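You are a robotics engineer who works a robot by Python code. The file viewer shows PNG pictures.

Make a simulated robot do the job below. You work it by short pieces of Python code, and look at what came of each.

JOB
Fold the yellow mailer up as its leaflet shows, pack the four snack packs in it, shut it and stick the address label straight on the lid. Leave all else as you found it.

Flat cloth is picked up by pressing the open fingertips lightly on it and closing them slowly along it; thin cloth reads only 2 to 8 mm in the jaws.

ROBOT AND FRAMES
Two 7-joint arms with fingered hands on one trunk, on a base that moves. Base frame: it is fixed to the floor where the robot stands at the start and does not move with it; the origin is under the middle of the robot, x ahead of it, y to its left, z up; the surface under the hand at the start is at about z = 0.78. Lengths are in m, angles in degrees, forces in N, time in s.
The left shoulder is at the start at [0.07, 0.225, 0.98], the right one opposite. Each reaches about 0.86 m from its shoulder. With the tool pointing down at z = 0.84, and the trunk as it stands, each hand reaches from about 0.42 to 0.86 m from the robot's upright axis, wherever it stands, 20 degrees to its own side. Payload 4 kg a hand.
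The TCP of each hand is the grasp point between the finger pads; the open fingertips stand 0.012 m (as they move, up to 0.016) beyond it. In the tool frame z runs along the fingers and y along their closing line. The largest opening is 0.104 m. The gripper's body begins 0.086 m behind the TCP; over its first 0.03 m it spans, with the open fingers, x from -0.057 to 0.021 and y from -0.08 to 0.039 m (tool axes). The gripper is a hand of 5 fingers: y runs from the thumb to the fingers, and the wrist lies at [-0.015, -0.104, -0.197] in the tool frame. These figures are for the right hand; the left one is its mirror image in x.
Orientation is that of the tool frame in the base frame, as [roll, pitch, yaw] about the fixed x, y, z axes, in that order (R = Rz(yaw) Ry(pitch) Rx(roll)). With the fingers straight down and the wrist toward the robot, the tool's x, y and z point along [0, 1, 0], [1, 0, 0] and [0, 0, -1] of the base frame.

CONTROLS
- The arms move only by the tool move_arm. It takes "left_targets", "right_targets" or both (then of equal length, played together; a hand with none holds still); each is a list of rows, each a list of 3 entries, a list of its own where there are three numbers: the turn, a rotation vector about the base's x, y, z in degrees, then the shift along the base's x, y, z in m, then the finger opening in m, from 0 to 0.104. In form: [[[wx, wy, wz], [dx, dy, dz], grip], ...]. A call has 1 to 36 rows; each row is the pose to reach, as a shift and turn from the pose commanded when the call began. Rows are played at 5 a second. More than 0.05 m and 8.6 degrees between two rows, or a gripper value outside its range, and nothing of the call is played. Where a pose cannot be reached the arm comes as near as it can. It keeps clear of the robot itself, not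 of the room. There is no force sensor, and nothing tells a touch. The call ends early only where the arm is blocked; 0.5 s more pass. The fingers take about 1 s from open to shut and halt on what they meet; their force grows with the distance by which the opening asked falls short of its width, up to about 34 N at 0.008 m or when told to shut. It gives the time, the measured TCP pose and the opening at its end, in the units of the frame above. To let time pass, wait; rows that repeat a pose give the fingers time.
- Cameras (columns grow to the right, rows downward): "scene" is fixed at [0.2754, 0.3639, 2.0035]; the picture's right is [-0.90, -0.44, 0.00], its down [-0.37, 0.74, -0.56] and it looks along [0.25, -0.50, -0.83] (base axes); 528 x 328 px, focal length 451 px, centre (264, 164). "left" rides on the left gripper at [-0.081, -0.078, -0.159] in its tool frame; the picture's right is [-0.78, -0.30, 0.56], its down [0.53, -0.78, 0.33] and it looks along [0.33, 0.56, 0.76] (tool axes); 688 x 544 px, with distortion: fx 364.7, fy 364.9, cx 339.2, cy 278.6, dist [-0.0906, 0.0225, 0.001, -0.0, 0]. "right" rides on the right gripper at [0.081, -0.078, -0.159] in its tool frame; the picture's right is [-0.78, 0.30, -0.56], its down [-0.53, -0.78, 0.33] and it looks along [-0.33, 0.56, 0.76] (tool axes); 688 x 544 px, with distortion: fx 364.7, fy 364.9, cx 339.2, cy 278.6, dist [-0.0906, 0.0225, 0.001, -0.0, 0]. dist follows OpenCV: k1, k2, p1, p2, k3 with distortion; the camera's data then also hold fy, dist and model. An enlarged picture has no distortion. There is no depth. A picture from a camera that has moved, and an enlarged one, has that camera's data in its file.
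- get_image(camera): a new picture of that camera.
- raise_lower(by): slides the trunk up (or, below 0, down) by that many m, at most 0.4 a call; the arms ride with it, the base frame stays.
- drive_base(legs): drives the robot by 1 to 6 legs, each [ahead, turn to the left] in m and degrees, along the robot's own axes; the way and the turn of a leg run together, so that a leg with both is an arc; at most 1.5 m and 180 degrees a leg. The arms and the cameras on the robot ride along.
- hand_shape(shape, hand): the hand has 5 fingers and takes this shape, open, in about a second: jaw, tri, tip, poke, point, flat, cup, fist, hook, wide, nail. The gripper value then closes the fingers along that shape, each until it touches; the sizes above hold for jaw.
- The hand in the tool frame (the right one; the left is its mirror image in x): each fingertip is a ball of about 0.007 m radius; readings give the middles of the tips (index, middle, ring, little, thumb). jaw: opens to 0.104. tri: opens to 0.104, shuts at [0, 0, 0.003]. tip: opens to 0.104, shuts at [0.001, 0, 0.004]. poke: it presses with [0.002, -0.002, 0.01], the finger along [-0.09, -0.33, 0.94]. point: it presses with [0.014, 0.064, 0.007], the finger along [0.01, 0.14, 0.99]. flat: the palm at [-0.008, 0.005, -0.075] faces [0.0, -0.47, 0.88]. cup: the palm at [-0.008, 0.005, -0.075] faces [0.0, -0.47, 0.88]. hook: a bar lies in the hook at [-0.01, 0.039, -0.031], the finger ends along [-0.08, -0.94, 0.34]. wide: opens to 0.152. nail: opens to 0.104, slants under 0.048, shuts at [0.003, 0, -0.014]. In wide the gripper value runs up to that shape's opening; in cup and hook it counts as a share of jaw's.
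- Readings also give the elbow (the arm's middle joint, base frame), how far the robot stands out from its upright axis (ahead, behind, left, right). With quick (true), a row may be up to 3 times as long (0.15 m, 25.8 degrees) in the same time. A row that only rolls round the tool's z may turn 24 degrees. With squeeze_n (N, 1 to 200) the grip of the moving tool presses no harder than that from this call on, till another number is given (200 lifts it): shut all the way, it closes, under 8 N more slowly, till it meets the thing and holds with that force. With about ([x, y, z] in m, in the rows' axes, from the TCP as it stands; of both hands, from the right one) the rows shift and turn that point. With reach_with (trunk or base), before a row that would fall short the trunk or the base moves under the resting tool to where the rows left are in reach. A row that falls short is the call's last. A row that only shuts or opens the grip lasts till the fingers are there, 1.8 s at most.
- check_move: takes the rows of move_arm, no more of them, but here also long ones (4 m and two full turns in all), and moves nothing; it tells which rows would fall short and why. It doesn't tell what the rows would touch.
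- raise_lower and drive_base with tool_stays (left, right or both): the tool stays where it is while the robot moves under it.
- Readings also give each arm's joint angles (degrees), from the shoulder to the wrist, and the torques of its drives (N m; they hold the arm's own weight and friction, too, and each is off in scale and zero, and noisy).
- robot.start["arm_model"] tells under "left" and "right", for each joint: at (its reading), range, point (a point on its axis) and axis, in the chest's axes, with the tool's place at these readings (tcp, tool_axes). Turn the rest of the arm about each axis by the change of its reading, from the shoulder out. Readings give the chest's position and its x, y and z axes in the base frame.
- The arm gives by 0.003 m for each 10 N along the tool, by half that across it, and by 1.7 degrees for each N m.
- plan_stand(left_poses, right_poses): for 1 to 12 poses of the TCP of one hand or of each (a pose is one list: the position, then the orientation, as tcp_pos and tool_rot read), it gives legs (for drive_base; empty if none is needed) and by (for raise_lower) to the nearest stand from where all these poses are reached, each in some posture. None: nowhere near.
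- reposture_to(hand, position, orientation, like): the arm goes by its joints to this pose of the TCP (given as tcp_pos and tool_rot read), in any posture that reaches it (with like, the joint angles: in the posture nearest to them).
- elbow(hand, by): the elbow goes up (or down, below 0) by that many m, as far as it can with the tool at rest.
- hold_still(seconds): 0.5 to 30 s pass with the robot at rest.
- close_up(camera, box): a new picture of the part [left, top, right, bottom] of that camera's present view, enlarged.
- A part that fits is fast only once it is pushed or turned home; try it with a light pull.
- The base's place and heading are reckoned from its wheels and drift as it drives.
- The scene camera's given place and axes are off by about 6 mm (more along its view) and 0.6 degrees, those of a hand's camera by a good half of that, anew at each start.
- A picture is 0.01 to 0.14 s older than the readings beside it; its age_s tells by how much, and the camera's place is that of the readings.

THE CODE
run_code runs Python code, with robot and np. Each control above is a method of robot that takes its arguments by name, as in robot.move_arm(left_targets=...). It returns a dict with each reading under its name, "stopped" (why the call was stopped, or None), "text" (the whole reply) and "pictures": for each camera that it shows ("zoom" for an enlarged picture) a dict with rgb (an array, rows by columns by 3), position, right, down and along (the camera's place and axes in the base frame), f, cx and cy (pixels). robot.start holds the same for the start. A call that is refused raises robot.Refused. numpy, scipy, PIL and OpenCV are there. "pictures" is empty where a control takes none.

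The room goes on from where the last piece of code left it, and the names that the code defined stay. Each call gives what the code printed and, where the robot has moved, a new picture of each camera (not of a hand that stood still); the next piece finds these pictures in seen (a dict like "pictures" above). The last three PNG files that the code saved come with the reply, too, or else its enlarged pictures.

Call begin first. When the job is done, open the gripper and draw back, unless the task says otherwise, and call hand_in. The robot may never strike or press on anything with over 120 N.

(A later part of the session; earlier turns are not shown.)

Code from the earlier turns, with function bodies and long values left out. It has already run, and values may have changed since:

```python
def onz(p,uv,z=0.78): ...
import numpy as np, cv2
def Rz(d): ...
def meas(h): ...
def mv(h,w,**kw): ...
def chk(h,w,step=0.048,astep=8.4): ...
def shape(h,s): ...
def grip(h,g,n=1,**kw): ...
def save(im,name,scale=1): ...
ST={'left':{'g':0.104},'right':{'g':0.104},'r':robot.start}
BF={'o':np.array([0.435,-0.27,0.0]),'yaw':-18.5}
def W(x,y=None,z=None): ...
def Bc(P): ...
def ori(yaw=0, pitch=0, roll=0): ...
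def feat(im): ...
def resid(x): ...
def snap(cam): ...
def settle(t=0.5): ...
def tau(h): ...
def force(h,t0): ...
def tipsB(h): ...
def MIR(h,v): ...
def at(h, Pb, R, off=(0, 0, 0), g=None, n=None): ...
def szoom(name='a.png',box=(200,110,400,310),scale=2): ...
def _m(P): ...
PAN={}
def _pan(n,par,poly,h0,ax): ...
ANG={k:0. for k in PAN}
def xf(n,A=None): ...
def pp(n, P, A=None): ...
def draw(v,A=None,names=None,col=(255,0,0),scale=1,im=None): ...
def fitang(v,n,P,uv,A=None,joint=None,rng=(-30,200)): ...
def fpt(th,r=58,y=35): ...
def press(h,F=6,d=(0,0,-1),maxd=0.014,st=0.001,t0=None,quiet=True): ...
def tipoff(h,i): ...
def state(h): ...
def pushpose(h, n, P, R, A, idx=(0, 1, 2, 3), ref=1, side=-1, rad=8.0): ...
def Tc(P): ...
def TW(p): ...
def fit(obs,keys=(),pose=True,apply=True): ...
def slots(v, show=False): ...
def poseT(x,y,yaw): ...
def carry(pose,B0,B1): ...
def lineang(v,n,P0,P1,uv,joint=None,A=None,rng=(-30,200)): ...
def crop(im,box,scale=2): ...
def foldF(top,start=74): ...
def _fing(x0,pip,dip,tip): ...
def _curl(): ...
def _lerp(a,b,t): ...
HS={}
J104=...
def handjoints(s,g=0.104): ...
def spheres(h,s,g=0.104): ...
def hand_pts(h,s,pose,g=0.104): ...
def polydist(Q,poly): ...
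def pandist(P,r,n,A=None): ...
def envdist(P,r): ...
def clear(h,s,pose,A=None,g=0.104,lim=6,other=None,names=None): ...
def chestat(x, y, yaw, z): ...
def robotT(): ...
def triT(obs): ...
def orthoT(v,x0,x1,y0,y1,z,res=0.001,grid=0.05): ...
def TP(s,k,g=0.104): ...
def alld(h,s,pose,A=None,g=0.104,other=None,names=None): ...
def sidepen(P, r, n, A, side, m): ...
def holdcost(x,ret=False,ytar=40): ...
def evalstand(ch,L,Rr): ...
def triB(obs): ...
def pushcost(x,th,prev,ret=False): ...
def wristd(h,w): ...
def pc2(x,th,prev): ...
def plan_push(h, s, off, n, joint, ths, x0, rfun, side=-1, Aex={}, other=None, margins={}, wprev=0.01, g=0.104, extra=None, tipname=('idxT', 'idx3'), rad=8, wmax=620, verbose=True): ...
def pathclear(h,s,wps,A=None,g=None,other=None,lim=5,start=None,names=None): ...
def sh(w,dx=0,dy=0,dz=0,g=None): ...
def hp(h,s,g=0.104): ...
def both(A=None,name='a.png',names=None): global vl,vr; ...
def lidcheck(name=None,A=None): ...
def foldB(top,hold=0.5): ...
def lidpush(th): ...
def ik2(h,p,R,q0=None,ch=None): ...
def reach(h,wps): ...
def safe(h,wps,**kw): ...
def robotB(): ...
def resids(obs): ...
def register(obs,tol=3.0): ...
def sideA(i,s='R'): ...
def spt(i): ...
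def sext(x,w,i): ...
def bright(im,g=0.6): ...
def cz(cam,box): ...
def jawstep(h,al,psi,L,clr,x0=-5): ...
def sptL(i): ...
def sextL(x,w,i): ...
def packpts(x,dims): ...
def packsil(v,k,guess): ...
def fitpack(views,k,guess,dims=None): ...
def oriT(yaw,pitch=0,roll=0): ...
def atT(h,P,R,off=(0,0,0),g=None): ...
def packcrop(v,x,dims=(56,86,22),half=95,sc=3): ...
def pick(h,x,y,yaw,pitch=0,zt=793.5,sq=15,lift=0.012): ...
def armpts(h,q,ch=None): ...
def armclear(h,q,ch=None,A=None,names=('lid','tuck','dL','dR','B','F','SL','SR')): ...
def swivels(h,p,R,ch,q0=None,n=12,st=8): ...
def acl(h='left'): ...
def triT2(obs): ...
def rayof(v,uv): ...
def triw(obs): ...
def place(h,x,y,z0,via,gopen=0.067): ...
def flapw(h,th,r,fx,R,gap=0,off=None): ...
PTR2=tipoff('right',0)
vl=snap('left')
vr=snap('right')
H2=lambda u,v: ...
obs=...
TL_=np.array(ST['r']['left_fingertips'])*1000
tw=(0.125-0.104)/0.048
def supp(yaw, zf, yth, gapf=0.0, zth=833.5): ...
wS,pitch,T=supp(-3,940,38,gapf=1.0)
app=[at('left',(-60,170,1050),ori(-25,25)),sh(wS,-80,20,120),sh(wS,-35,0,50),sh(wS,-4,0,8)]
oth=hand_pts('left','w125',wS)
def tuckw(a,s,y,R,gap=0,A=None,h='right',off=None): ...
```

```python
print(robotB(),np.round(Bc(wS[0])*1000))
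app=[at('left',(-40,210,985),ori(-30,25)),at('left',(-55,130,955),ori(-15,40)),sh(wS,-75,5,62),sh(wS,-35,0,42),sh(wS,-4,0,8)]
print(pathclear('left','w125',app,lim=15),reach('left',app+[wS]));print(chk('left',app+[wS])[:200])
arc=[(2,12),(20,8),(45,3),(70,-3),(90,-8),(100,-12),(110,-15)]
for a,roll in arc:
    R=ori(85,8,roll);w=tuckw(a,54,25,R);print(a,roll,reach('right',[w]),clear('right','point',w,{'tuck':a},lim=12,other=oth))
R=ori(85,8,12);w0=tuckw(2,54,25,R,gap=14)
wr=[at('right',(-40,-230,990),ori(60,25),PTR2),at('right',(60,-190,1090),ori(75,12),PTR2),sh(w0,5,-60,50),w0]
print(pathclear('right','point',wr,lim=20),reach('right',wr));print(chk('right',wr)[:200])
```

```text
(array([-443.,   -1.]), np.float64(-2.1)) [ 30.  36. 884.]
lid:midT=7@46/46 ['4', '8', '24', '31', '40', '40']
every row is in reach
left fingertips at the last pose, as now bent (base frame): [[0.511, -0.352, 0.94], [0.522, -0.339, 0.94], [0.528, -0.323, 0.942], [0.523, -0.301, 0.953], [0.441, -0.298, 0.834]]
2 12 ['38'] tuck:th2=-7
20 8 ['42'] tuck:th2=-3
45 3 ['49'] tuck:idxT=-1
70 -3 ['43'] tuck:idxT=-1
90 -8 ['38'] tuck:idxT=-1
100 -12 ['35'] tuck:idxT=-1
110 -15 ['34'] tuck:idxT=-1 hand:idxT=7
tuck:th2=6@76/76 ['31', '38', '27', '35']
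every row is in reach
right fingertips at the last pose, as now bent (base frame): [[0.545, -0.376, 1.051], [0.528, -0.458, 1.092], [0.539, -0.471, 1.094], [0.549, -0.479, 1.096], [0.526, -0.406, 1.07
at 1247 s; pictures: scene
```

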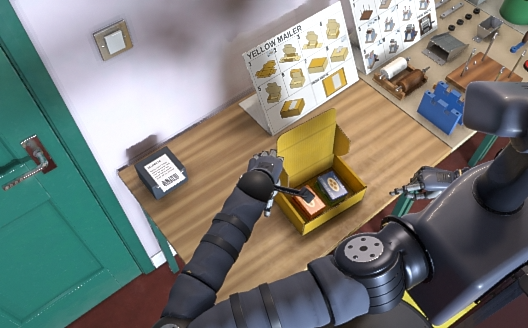

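```python
arc=[(2,(100,0,12)),(20,(93,3,8)),(45,(85,8,3)),(70,(85,8,-3)),(90,(85,8,-8)),(100,(85,8,-12)),(110,(85,8,-15))]
for a,o in arc[:2]:
    w=tuckw(a,55,25,ori(*o));print(a,reach('right',[w]),clear('right','point',w,{'tuck':a},lim=12,other=oth))
R=ori(*arc[0][1]);w0=tuckw(2,55,25,R,gap=14)
wr=[at('right',(-40,-230,990),ori(60,25),PTR2),at('right',(60,-190,1090),ori(75,12),PTR2),sh(w0,5,-60,50),w0]
print(pathclear('right','point',wr,lim=20),reach('right',wr))
safe('right',wr,step=0.03);acl('right')
if safe('left',app,step=0.02):
    settle();state('left');acl()
both()
```

```text
2 ['24'] tuck:idxT=0
20 ['34'] tuck:idxT=-0
tuck:idxT=14@77/77 ['31', '38', '16', '23']
right pos [ 0.5355 -0.44    1.0498] err mm [1.3 0.6 0.7] deg 0.2 gap 0.0 q [71.8, 8.4, -55.3, 48.1, 93.7, -95.2, -61.6]
right elbow T [-103. -305. 1193.] q [71.8, 8.4, -55.3, 48.1, 93.7, -95.2, -61.6] ('tuck', 132)
left pos [ 0.4771 -0.3218  0.8922] err mm [ 0.5 -0.8  0.1] deg 0.2 gap 0.1239 q [19.0, 27.1, -80.1, 103.8, -66.3, -75.3, 98.6]
left tcp [ 26.5  35.4 892.5] cmd [ 25.9  35.9 892.1] gap 0.1239 tips [[67.2, 26.9, 947.5], [70.2, 44.1, 948.6], [68.6, 61.9, 950.7], [50.5, 77.7, 961.2], [-21.2, 37.7, 841.9]]
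left elbow T [-151.  343.  998.] q [19.0, 27.2, -80.1, 103.9, -66.2, -75.4, 98.5] ('F', 95)
at 1258 s; pictures: scene, right, left, a.png
```

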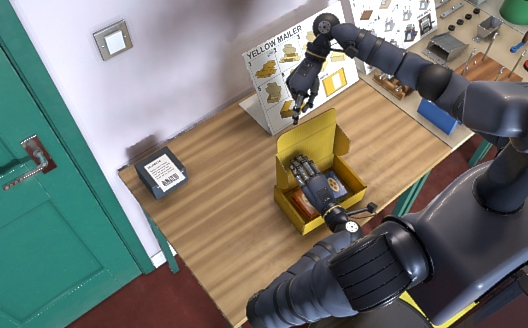

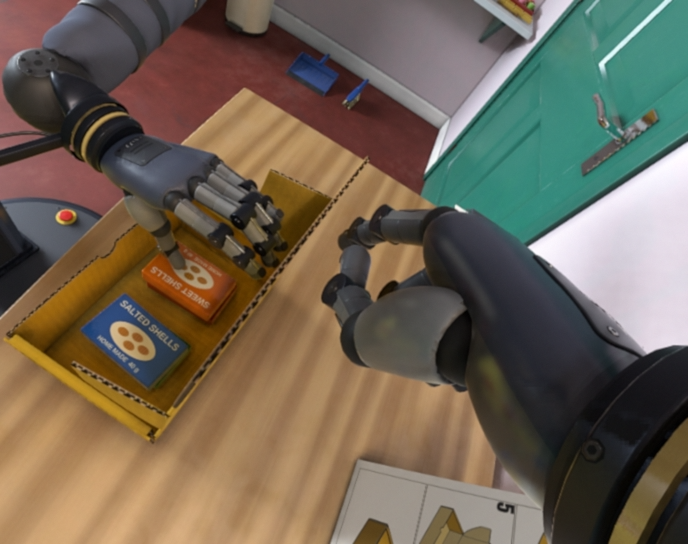

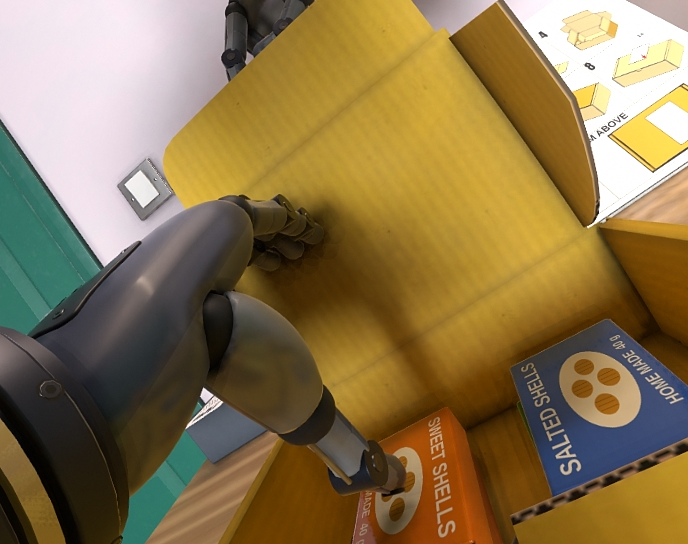

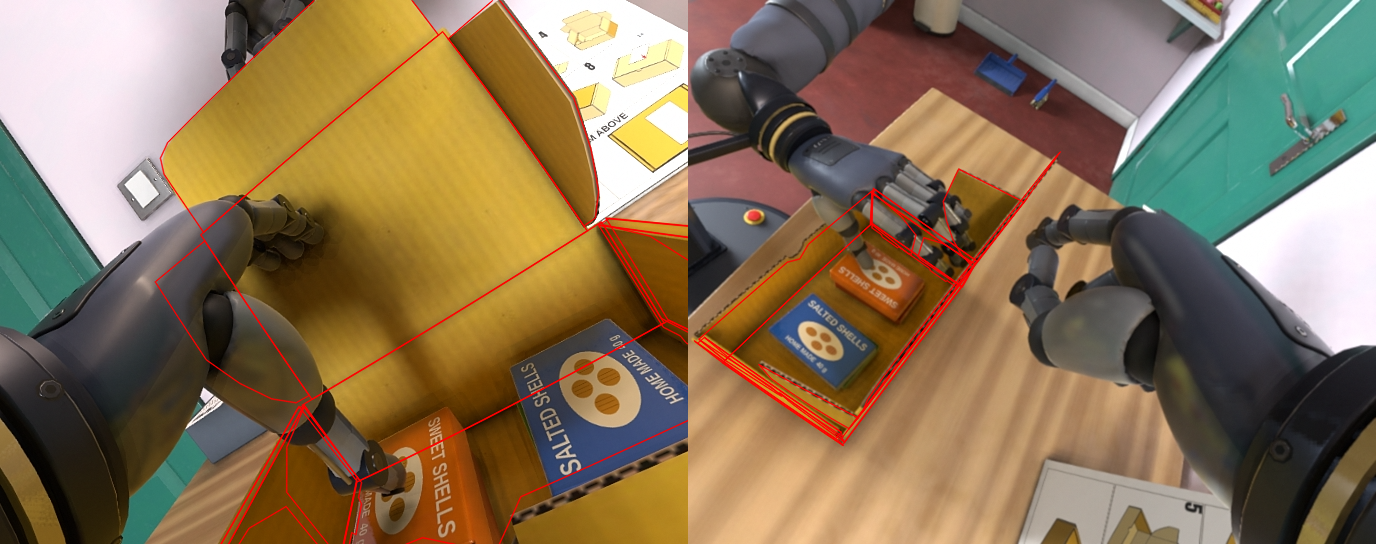

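```python
mv('left',sh(wS,0.5,0,4),step=0.005,verbose=False)
press('left',F=13,st=0.0015,maxd=0.016,quiet=False);state('left')
ws=[tuckw(a,55,25,ori(*o)) for a,o in arc[:3]]
safe('right',ws,step=0.006,astep=3);settle();state('left')
both({'tuck':45})
```

```text
1.5 [ 30.8  34.5 886.7] [-0.7  0.4  1.3]
3.0 [ 30.9  36.  884.8] [-0.1  0.4  0.7]
4.5 [ 30.6  35.9 883.6] [-0.1 -0.9  1.3]
6.0 [ 30.3  35.3 883.1] [-0.4 -0.8  3.1]
7.5 [ 29.6  35.3 882.6] [-1.4  0.2  4.6]
9.0 [ 31.2  35.  881.4] [-2.6  0.6  7.8]
10.5 [ 32.9  35.  884.2] [-3.3  1.5 15.4]
press left moved 10.5 F [-3.3  1.5 15.4] tips z [939.1 938.7 942.1 952.6 829.7]
left tcp [ 32.9  35.  884.2] cmd [ 30.4  35.9 877.6] gap 0.1145 tips [[73.8, 26.8, 939.1], [76.8, 43.5, 938.7], [75.1, 61.9, 942.1], [57.0, 77.6, 952.6], [-23.5, 37.9, 829.7]]
right pos [ 0.4729 -0.4064  1.0394] err mm [0.6 0.7 3.7] deg 0.9 gap 0.096 q [54.0, 28.3, -49.8, 92.8, 87.8, -74.6, -36.9]
left tcp [ 25.5  33.8 884.5] cmd [ 30.4  35.9 877.6] gap 0.1378 tips [[65.9, 25.8, 939.8], [68.8, 42.6, 939.5], [67.0, 60.9, 942.9], [48.7, 76.5, 953.2], [-38.7, 42.1, 828.7]]
at 1272 s; pictures: scene, right, left, a.png
```

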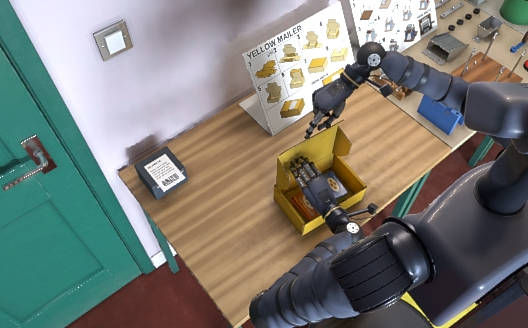

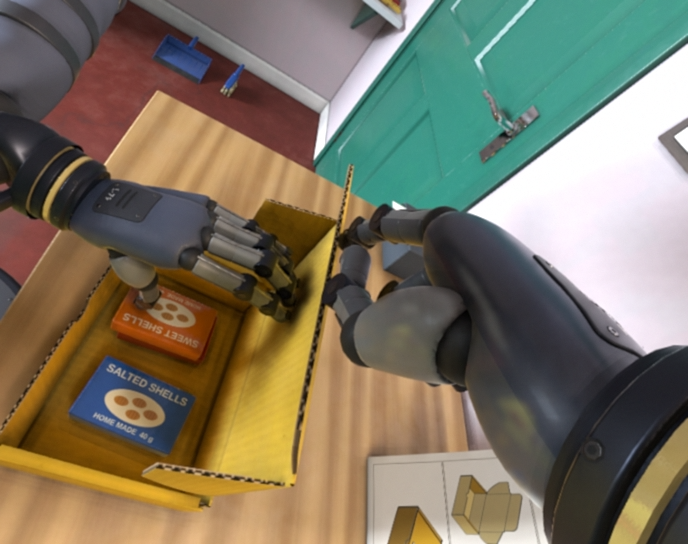

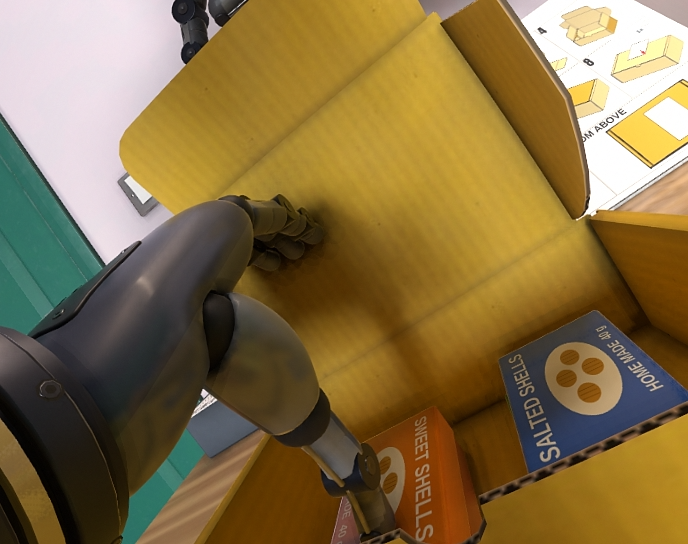

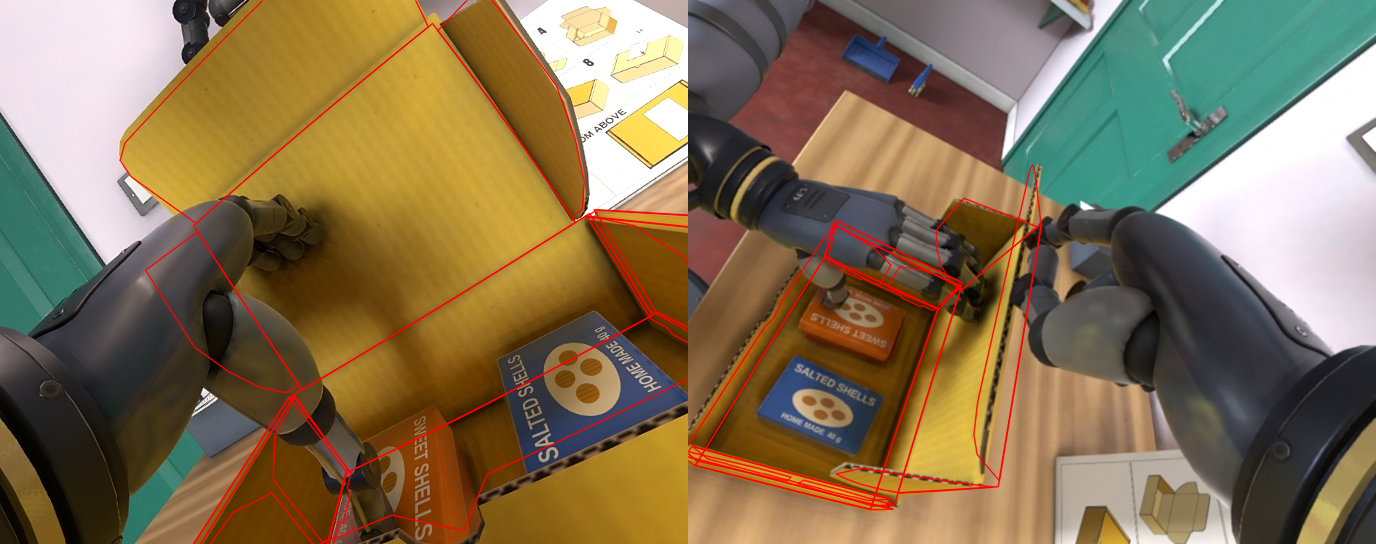

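```python
ANG['lid']=0
print(tipsB('right')[0],fitang(vr,'tuck',(357,92,0),(352,166)),fitang(vr,'lid',(291.5,-104,0),(294,486),rng=(-20,20)))
ws=[tuckw(a,55,25,ori(*o)) for a,o in [(45,(85,8,3)),(60,(85,8,0)),(75,(85,8,-4))]]
safe('right',ws,step=0.006,astep=3);settle();state('left')
both({'tuck':75})
```

```text
[  58.9   23.9 1049.4] (28.25, 6.2) (-0.25, 4.0)
right pos [ 0.4457 -0.3886  1.016 ] err mm [0.2 2.5 2.4] deg 1.1 gap 0.0001 q [47.5, 33.3, -50.8, 105.6, 79.3, -67.8, -33.5]
left tcp [ 25.4  34.3 883.9] cmd [ 30.4  35.9 877.6] gap 0.1382 tips [[66.3, 25.8, 938.8], [68.3, 43.8, 939.1], [67.7, 60.9, 941.9], [49.7, 76.7, 952.4], [-38.7, 42.5, 828.9]]
at 1278 s; pictures: scene, right, left, a.png
```

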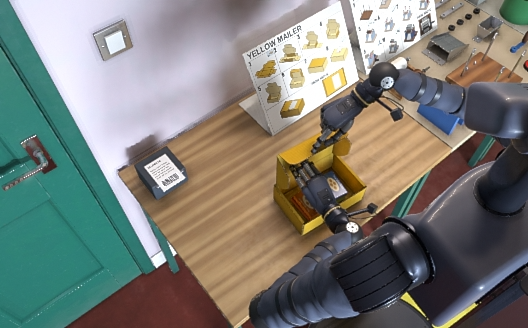

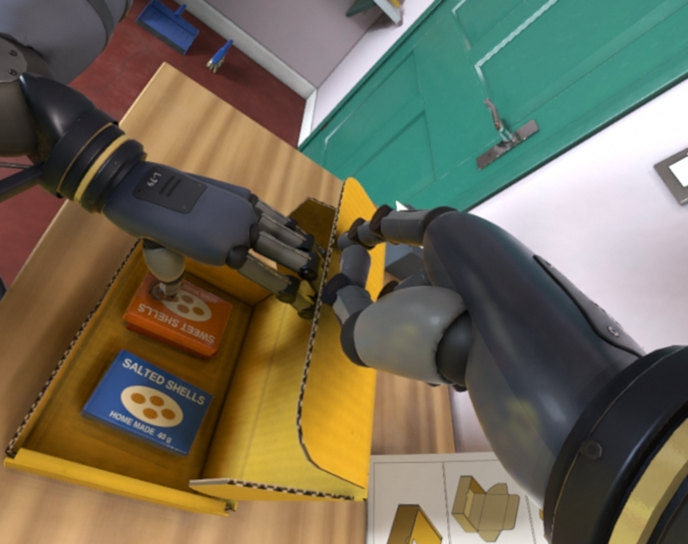

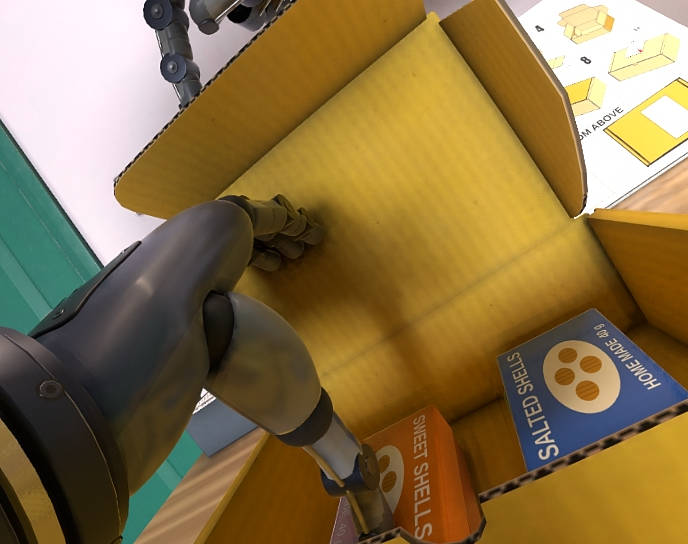

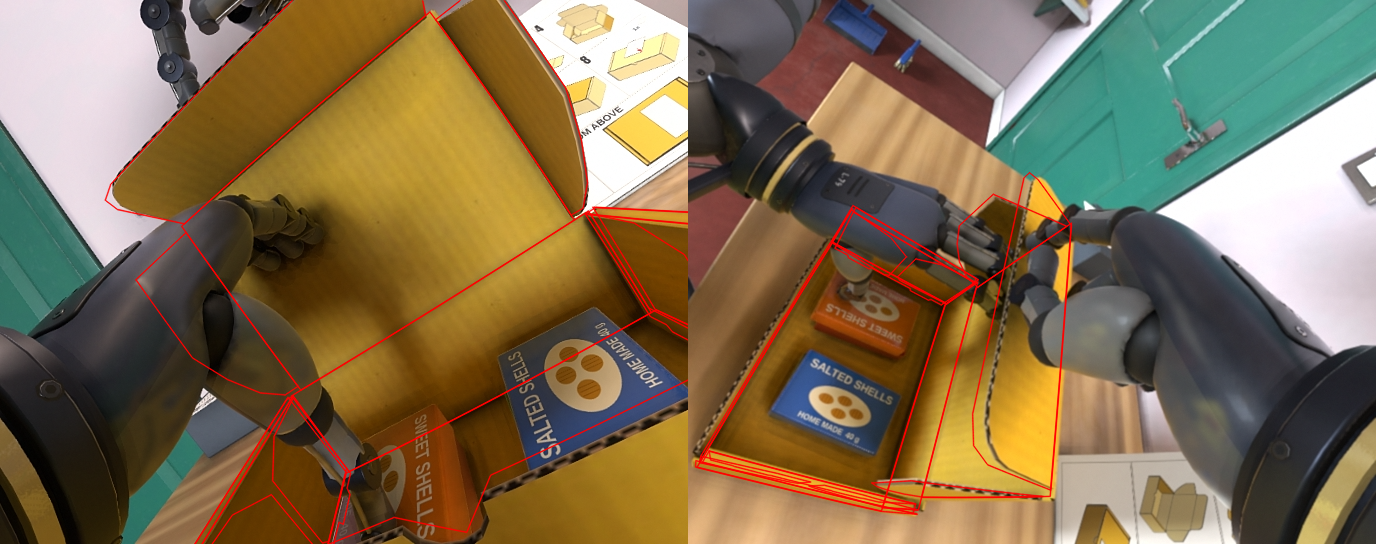

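```python
ws=[tuckw(a,54,25,ori(*o)) for a,o in [(90,(85,8,-8)),(103,(85,8,-12)),(114,(85,8,-15))]]
safe('right',ws,step=0.006,astep=3);settle();print(tipsB('right')[0])
vp=snap('left');vq=snap('right')
ws=[tuckw(a,54,25,ori(*o)) for a,o in [(95,(85,8,-8)),(75,(85,8,-4)),(55,(85,8,0))]]
safe('right',ws,step=0.008,astep=3,verbose=False);settle()
both({'tuck':75})
save(np.hstack([draw(vp,{'tuck':110},['tuck','lid']),draw(vq,{'tuck':110},['tuck','lid'])]),'b.png')
```

```text
right pos [ 0.4422 -0.3884  0.9825] err mm [-1.   1.7  2.8] deg 0.4 gap 0.0957 q [41.1, 36.1, -53.0, 111.7, 66.3, -58.9, -34.9]
[ 22.7  23.9 988.4]
at 1287 s; pictures: scene, right, left, a.png, b.png
```

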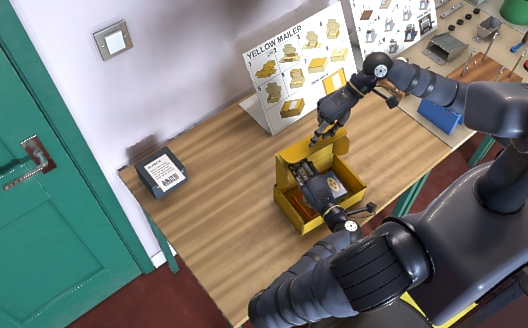

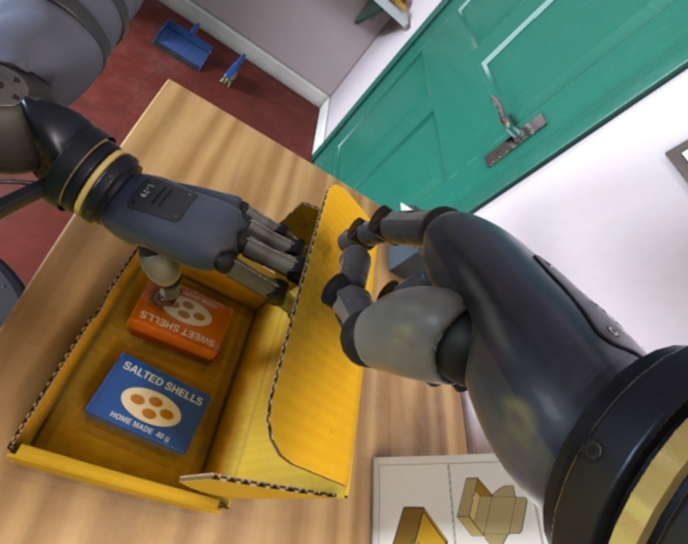

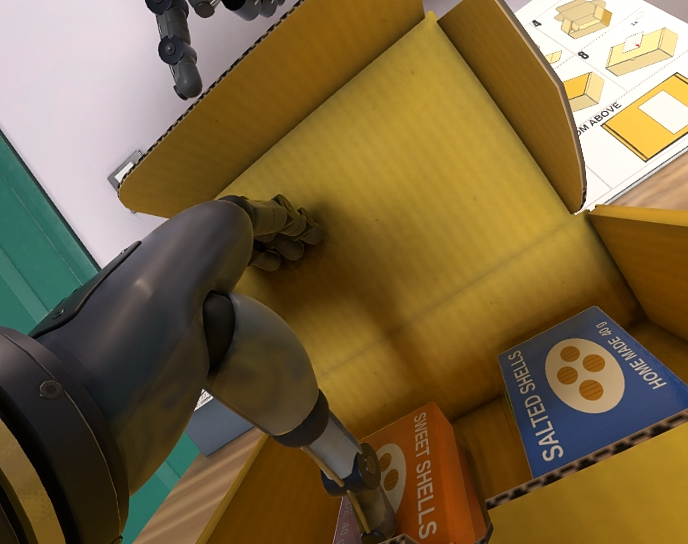

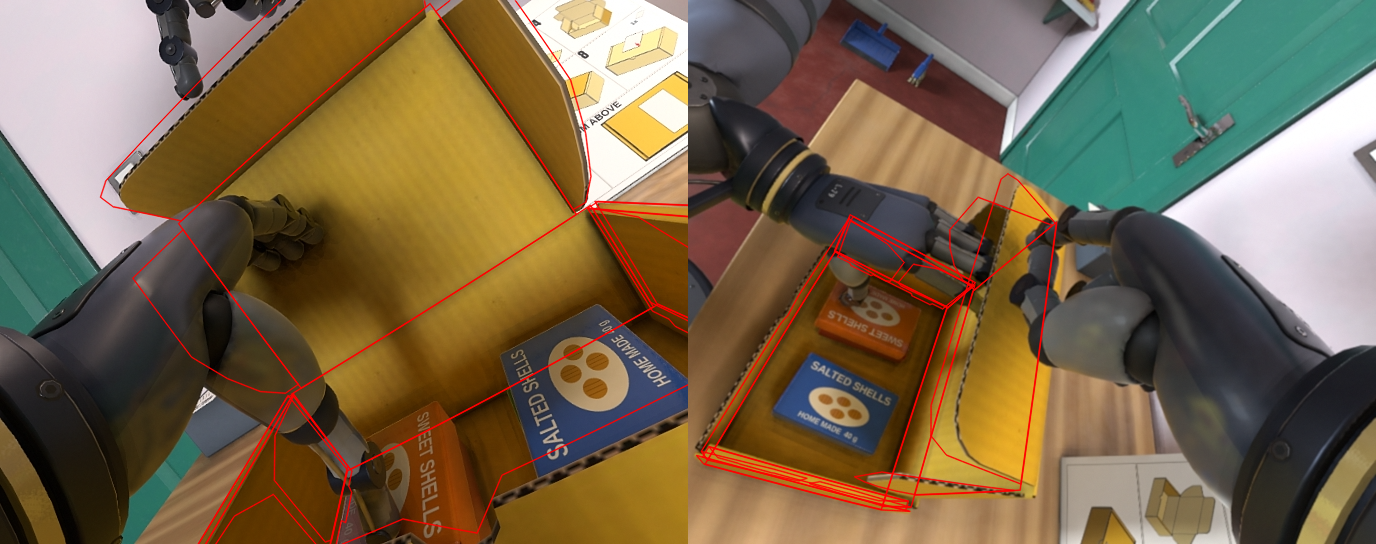

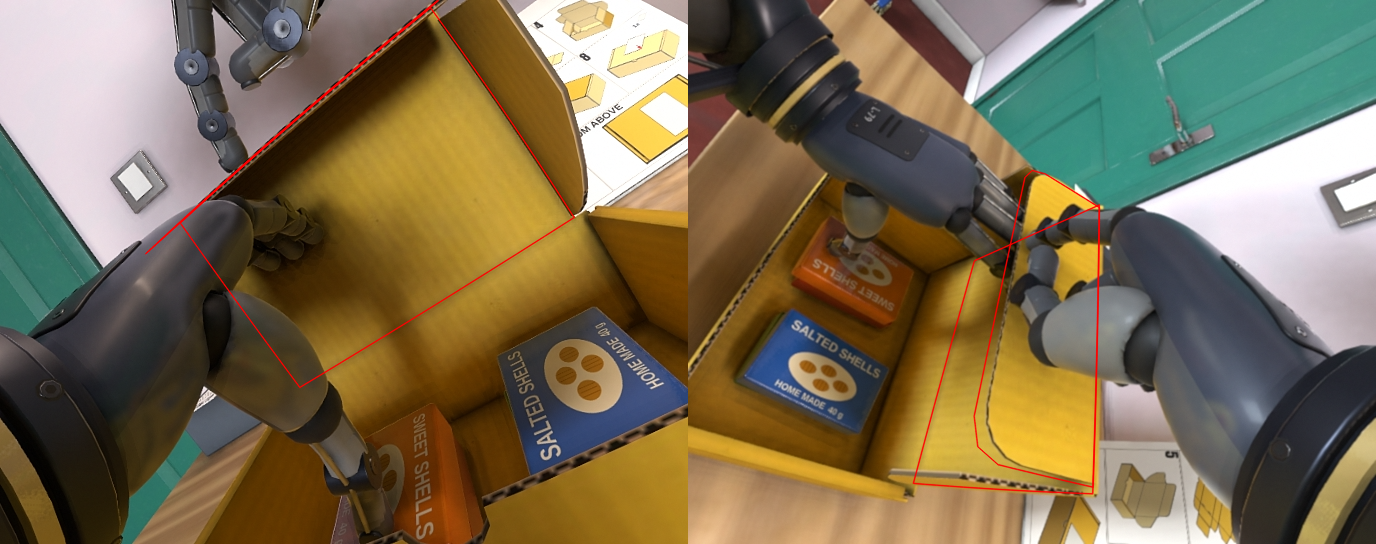

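```python
ANG.update(lid=-2,tuck=79)
out=[sh(wS,-5,0,8),sh(wS,-25,0,19),sh(wS,-45,0,38),sh(wS,-75,5,62),at('left',(-55,130,955),ori(-15,40)),at('left',(-40,215,965),ori(-40,25))]
print(pathclear('left','w125',out,lim=10,start=meas('left')))
mv('right',sh((ST['right']['p'],ST['right']['R']),0,-20,45),verbose=False)
safe('left',out,step=0.015);acl()
both()
```

```text
lid:midT=2@1/37
left pos [ 0.5117 -0.134   0.9648] err mm [-1.6 -0.3 -0.2] deg 0.4 gap 0.1244 q [32.1, 86.2, -75.8, 132.8, -30.6, -15.4, 93.1]
left elbow T [-177.  550. 1255.] q [32.1, 86.2, -75.8, 132.8, -30.6, -15.4, 93.1] ('tuck', 273)
at 1297 s; pictures: scene, right, left, a.png
```

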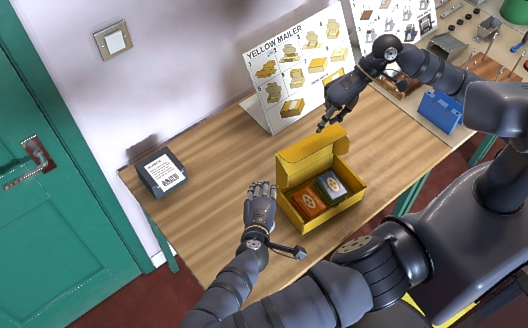

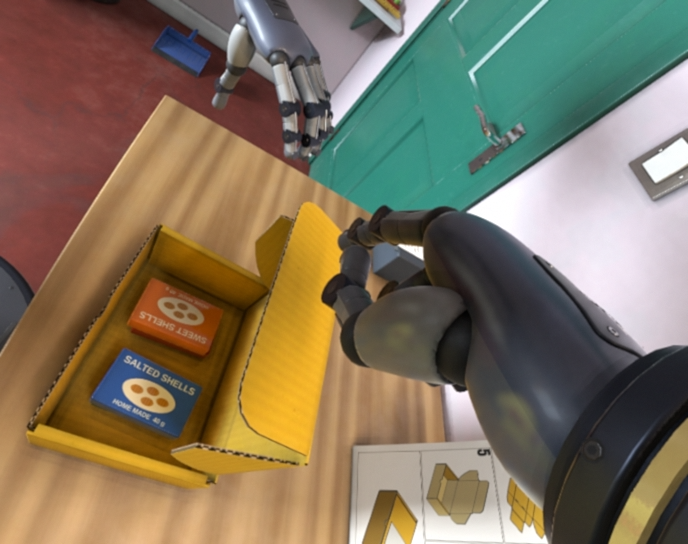

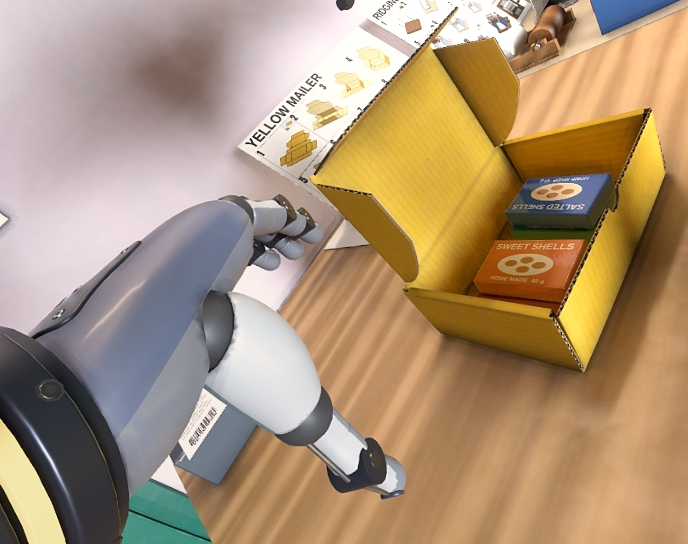

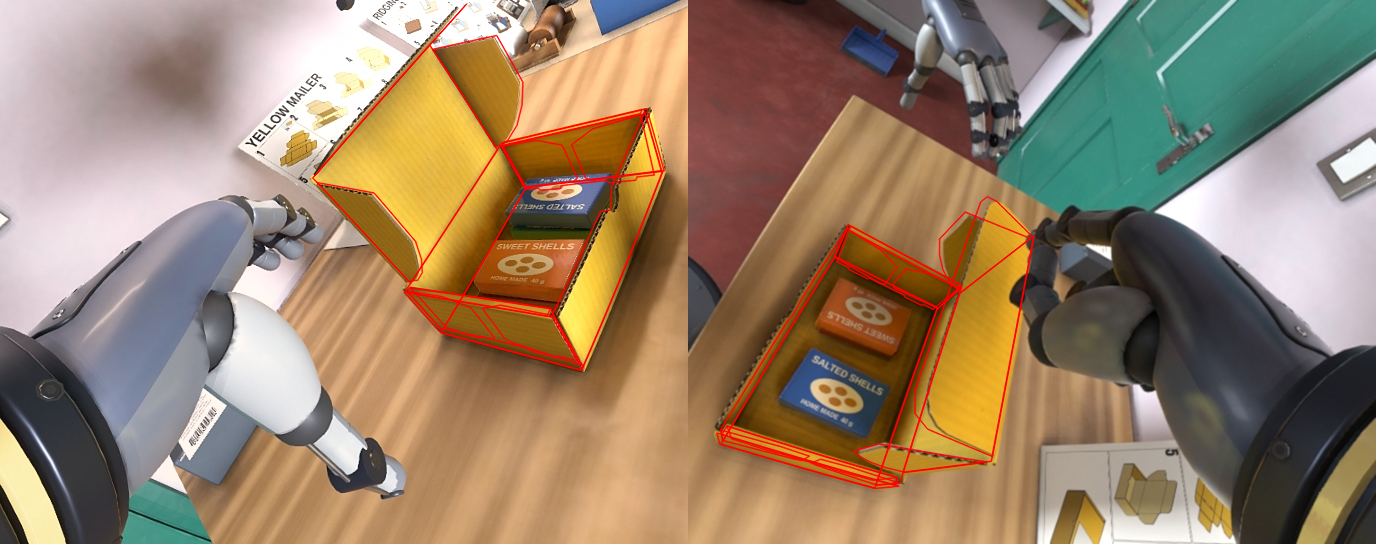

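```python
PAN['tuck']['poly']=np.array([(x,y,0) for x,y in [(291.5,-101),(291.5,101),(338,101),(351,95),(356.5,82),(356.5,-82),(351,-95),(338,-101)]],float)
ANG['F']=88.5
shape('left','point');PTL=tipoff('left',0)
def lidw(phi,r,y,R,gap=0,h='right',off=None):
    return at(h,pp('lid',(146.5+r,y,-8-gap),{'lid':phi}),R,PTR2 if off is None else off)
RLp=ori(-35,38)
wb=at('left',pp('F',(-74.5-55,12,-9)),RLp,PTL)
print(np.round(Bc(wb[0])*1000),reach('left',[wb]),clear('left','point',wb,{'lid':56},lim=12))
oth=hand_pts('left','point',wb)
larc=[(-2,125,(97,5,14)),(10,120,(95,6,10)),(20,112,(92,8,8)),(30,102,(88,10,5)),(40,90,(85,12,3)),(48,80,(85,12,0)),(56,72,(85,12,0)),(69,68,(85,12,0)),(90,75,(85,12,0))]
for phi,r,o in larc:
    w=lidw(phi,r,0,ori(*o));print(phi,reach('right',[w]),clear('right','point',w,{'lid':phi},lim=12,other=oth))
for phi,a,s in ((56,79,48),(56,92,48),(56,106,48),(63,106,44),(69,104,38)):
    w=tuckw(a,s,10,RLp,A={'lid':phi},h='left',off=PTL);o2=hand_pts('right','point',lidw(phi,70,0,ori(85,12,0)))
    print(phi,a,np.round(pp('tuck',(356.5,0,0),{'lid':phi,'tuck':a})),reach('left',[w]),clear('left','point',w,{'lid':phi,'tuck':a},lim=12,other=o2))
```

```text
[-120.   53.  796.] ['37'] F:idxT=2
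-2 ['27'] lid:idxT=0 tuck:thT=5
10 ['33'] lid:idxT=-0 tuck:thT=7
20 ['38'] lid:idxT=-0 tuck:th2=11
30 ['45'] lid:idxT=-0
40 ['51'] lid:th2=-1
48 ['50'] lid:idxT=-1
56 ['51'] lid:idxT=-1
69 ['52'] lid:idxT=-1
90 ['52'] lid:idxT=-1
56 79 [-90.   0. 893.] ['21'] tuck:idxT=-1
56 92 [-79.   0. 883.] ['23'] tuck:idxT=0
56 106 [-65.   0. 876.] ['25'] tuck:idxT=1
63 106 [-66.   0. 859.] ['28'] tuck:idxT=1
69 104 [-68.   0. 845.] ['30'] tuck:idxT=1 F:idxT=9
at 1298 s; pictures: scene, left
```

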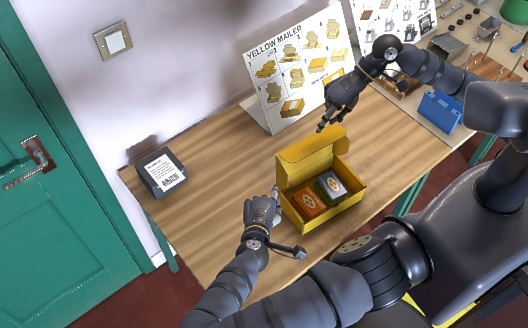

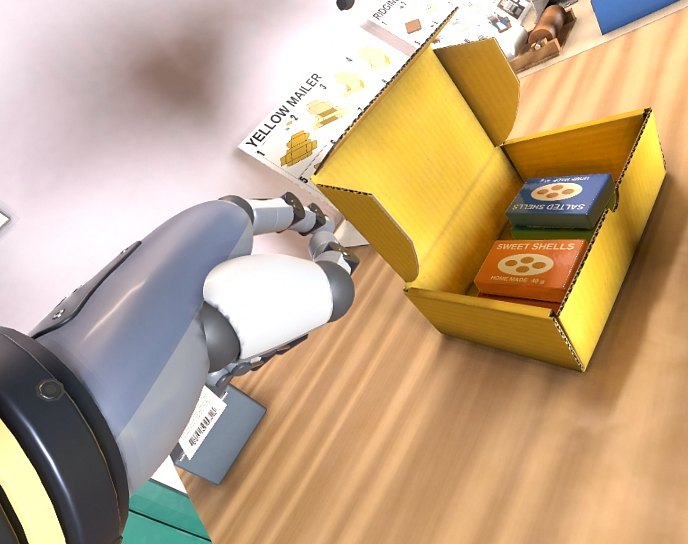

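```python
wl=[at('left',(-70,190,930),ori(-50,32),PTL),at('left',(-105,110,875),ori(-42,36),PTL),sh(wb,-18,5,5),wb]
print(pathclear('left','point',wl,lim=12),reach('left',wl))
safe('left',wl,step=0.02);acl()
w0=lidw(-2,125,0,ori(*larc[0][2]),gap=10)
wr=[sh(w0,5,0,75),w0]
print(pathclear('right','point',wr,lim=12))
safe('right',wr,step=0.02,verbose=False)
ws=[lidw(p,r,0,ori(*o)) for p,r,o in larc[:4]]
safe('right',ws,step=0.007,astep=3);settle()
both({'lid':29})
```

```text
F:idxT=2@42/42 ['26', '28', '35', '37']
left pos [ 0.3604 -0.2306  0.7957] err mm [-0.8  0.2  0.1] deg 0.3 gap 0.0958 q [3.7, 44.8, -78.9, 107.7, -82.7, -42.0, 111.0]
left elbow T [-209.  449. 1036.] q [3.7, 44.8, -78.9, 107.7, -82.7, -42.0, 111.0] ('table', 110)
lid:idxT=10@21/21 tuck:idxT=10@18/21
right pos [ 0.4426 -0.4158  0.9359] err mm [1.8 0.2 1.5] deg 0.4 gap 0.0 q [43.4, 30.7, -51.1, 88.0, 90.4, -69.8, -52.7]
at 1310 s; pictures: scene, right, left, a.png
```

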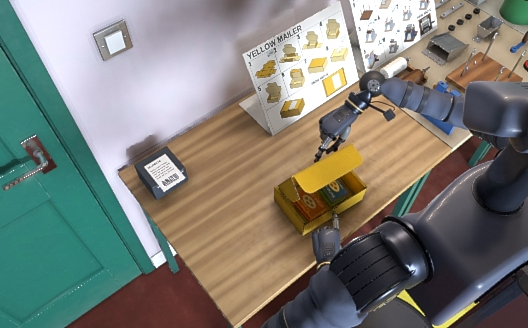

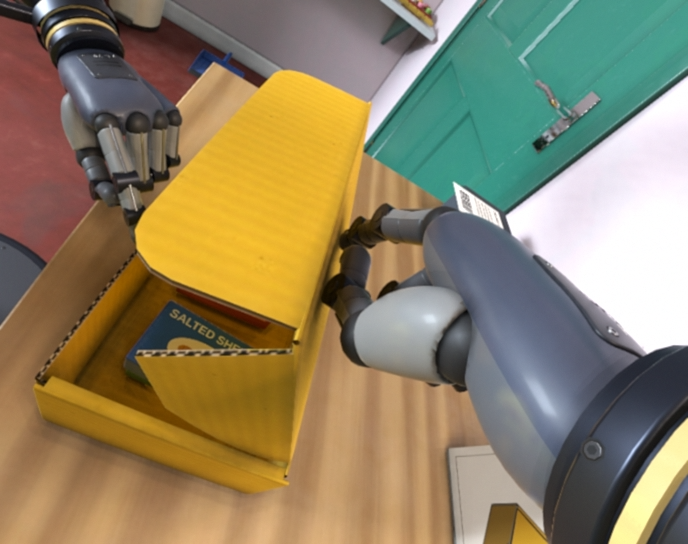

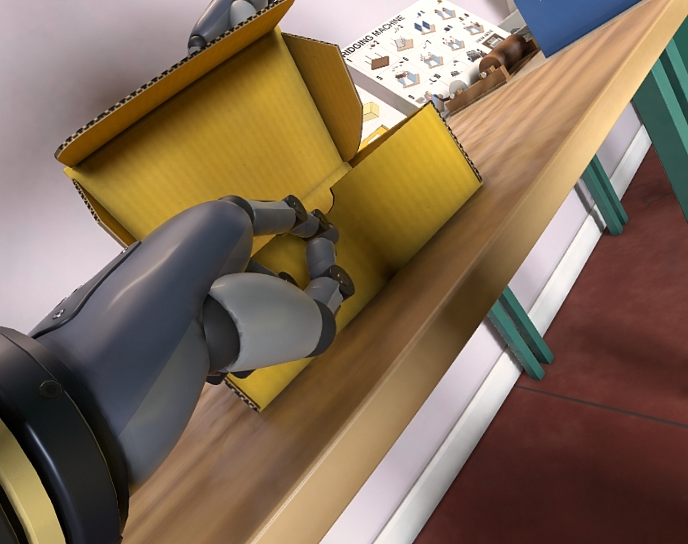

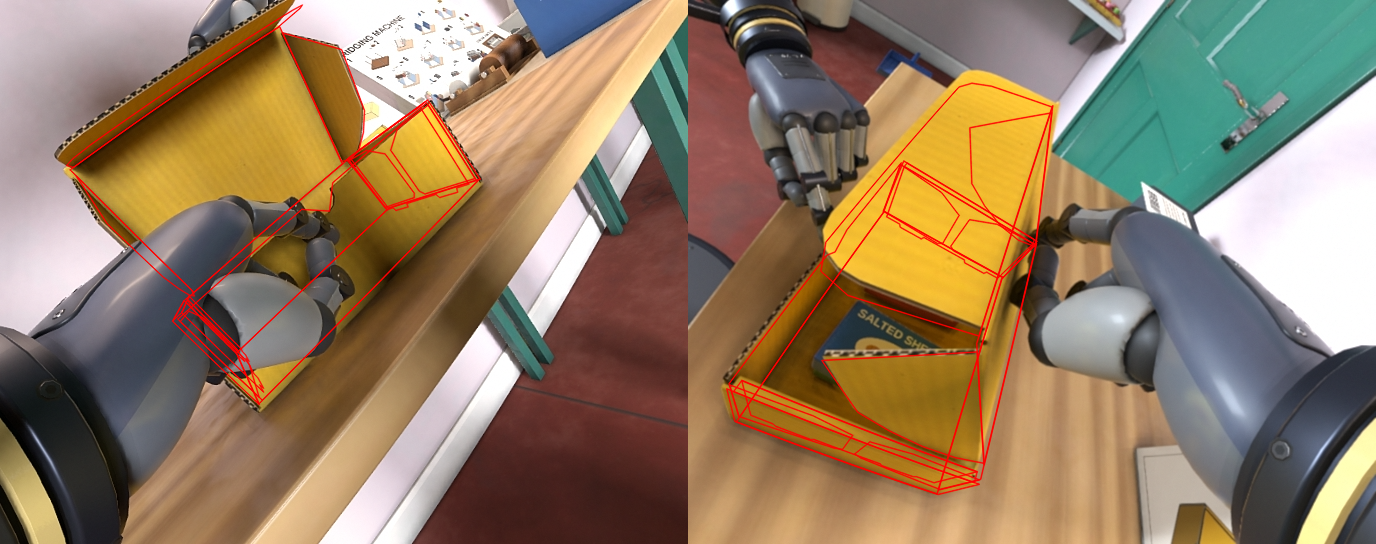

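```python
ws=[lidw(p,r,0,ori(*o)) for p,r,o in [larc[4],(46,82,(85,12,1))]]
safe('right',ws,step=0.005,astep=3);settle()
ANG['tuck']=74
both({'lid':44})
z=cz('scene',(255,140,385,250));save(z,'b.png')
```

```text
right pos [ 0.4302 -0.4099  0.9065] err mm [ 0.7 -0.5  2.8] deg 0.4 gap 0.0001 q [36.6, 33.5, -50.4, 92.7, 86.6, -61.5, -53.4]
at 1313 s; pictures: scene, right, left, a.png, b.png
```

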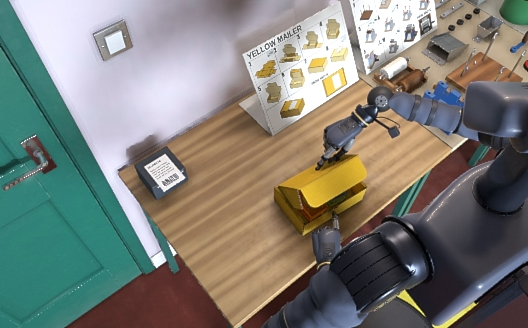

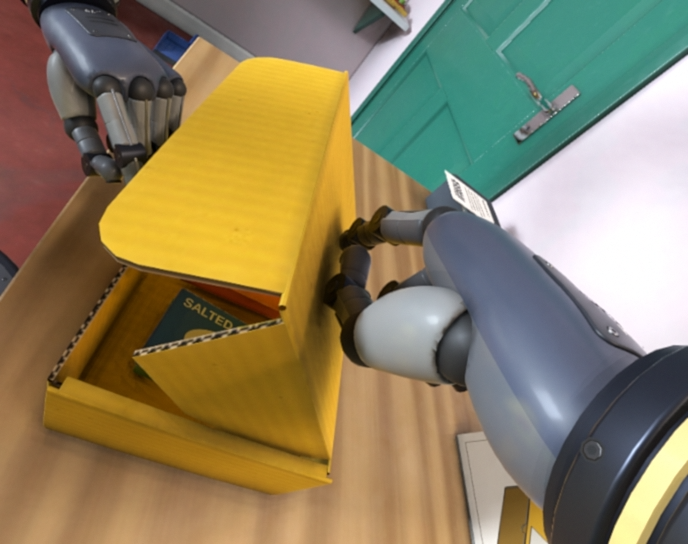

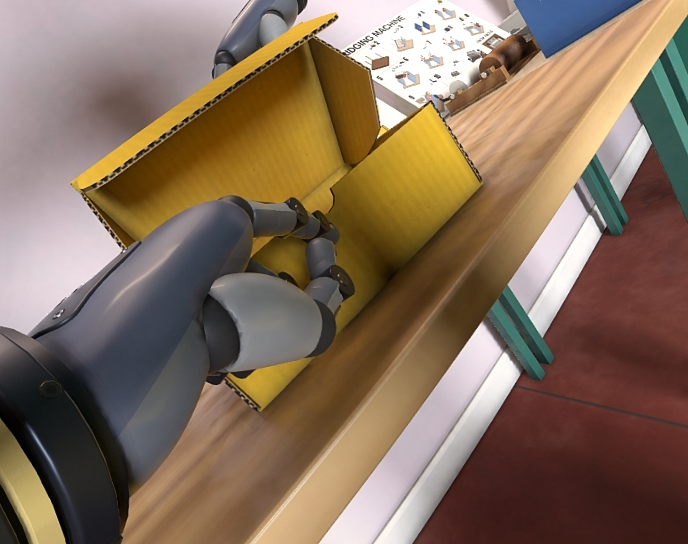

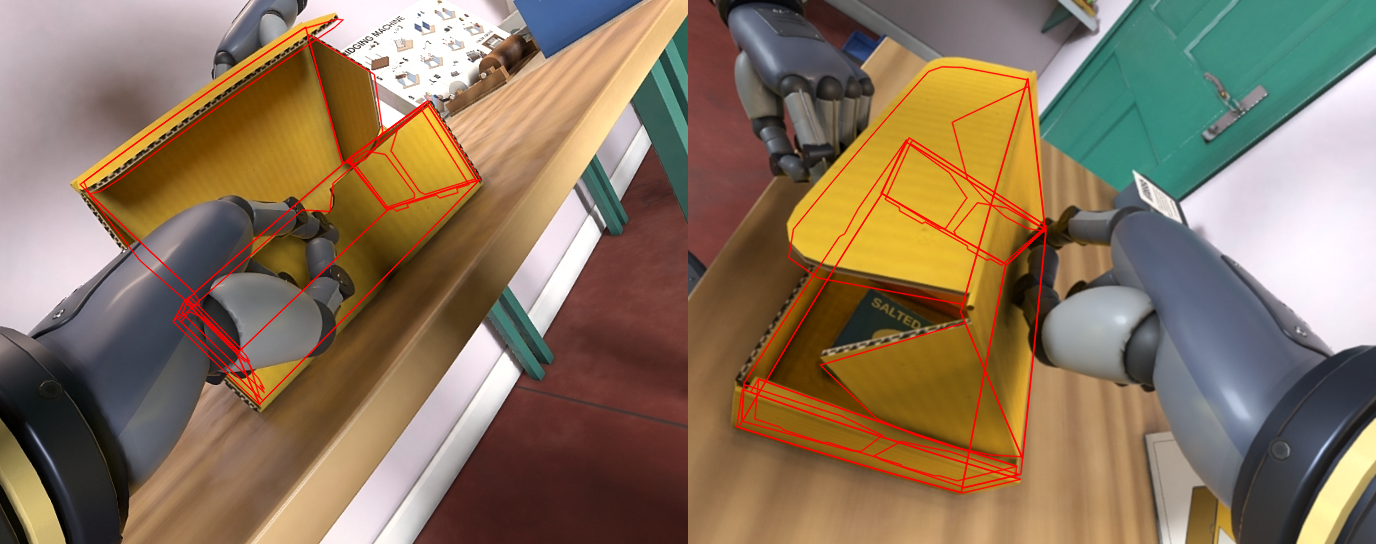

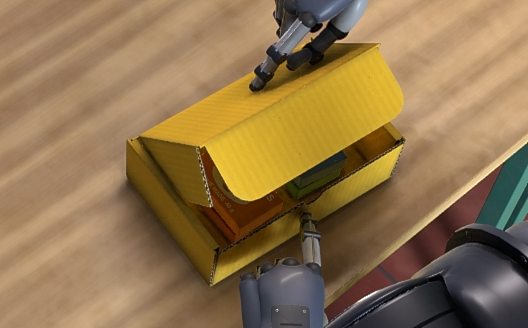

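```python
ws=[lidw(59,72,0,ori(85,12,0))]
safe('right',ws,step=0.005,astep=3);settle()
ANG.update(lid=56)
w1=tuckw(74,47,10,RLp,gap=10,h='left',off=PTL)
wl=[sh(wb,-32,0,5),sh(w1,-15,0,-8),w1]
print(pathclear('left','point',wl,lim=15),reach('left',wl))
safe('left',wl,step=0.012);settle()
both()
z=cz('scene',(255,140,385,250));save(draw(z),'b.png')
```

```text
right pos [ 0.4259 -0.4054  0.8887] err mm [0.2 1.7 3.4] deg 0.8 gap 0.096 q [34.3, 33.5, -50.6, 92.3, 85.8, -59.2, -55.6]
F:idxT=9@1/18 tuck:idxT=8@13/18 ['35', '20', '19']
left pos [ 0.3545 -0.2282  0.8812] err mm [-0.1  1.   0.3] deg 0.4 gap 0.0003 q [3.2, 50.6, -77.0, 125.5, -69.0, -44.1, 94.2]
at 1320 s; pictures: scene, right, left, a.png, b.png
```

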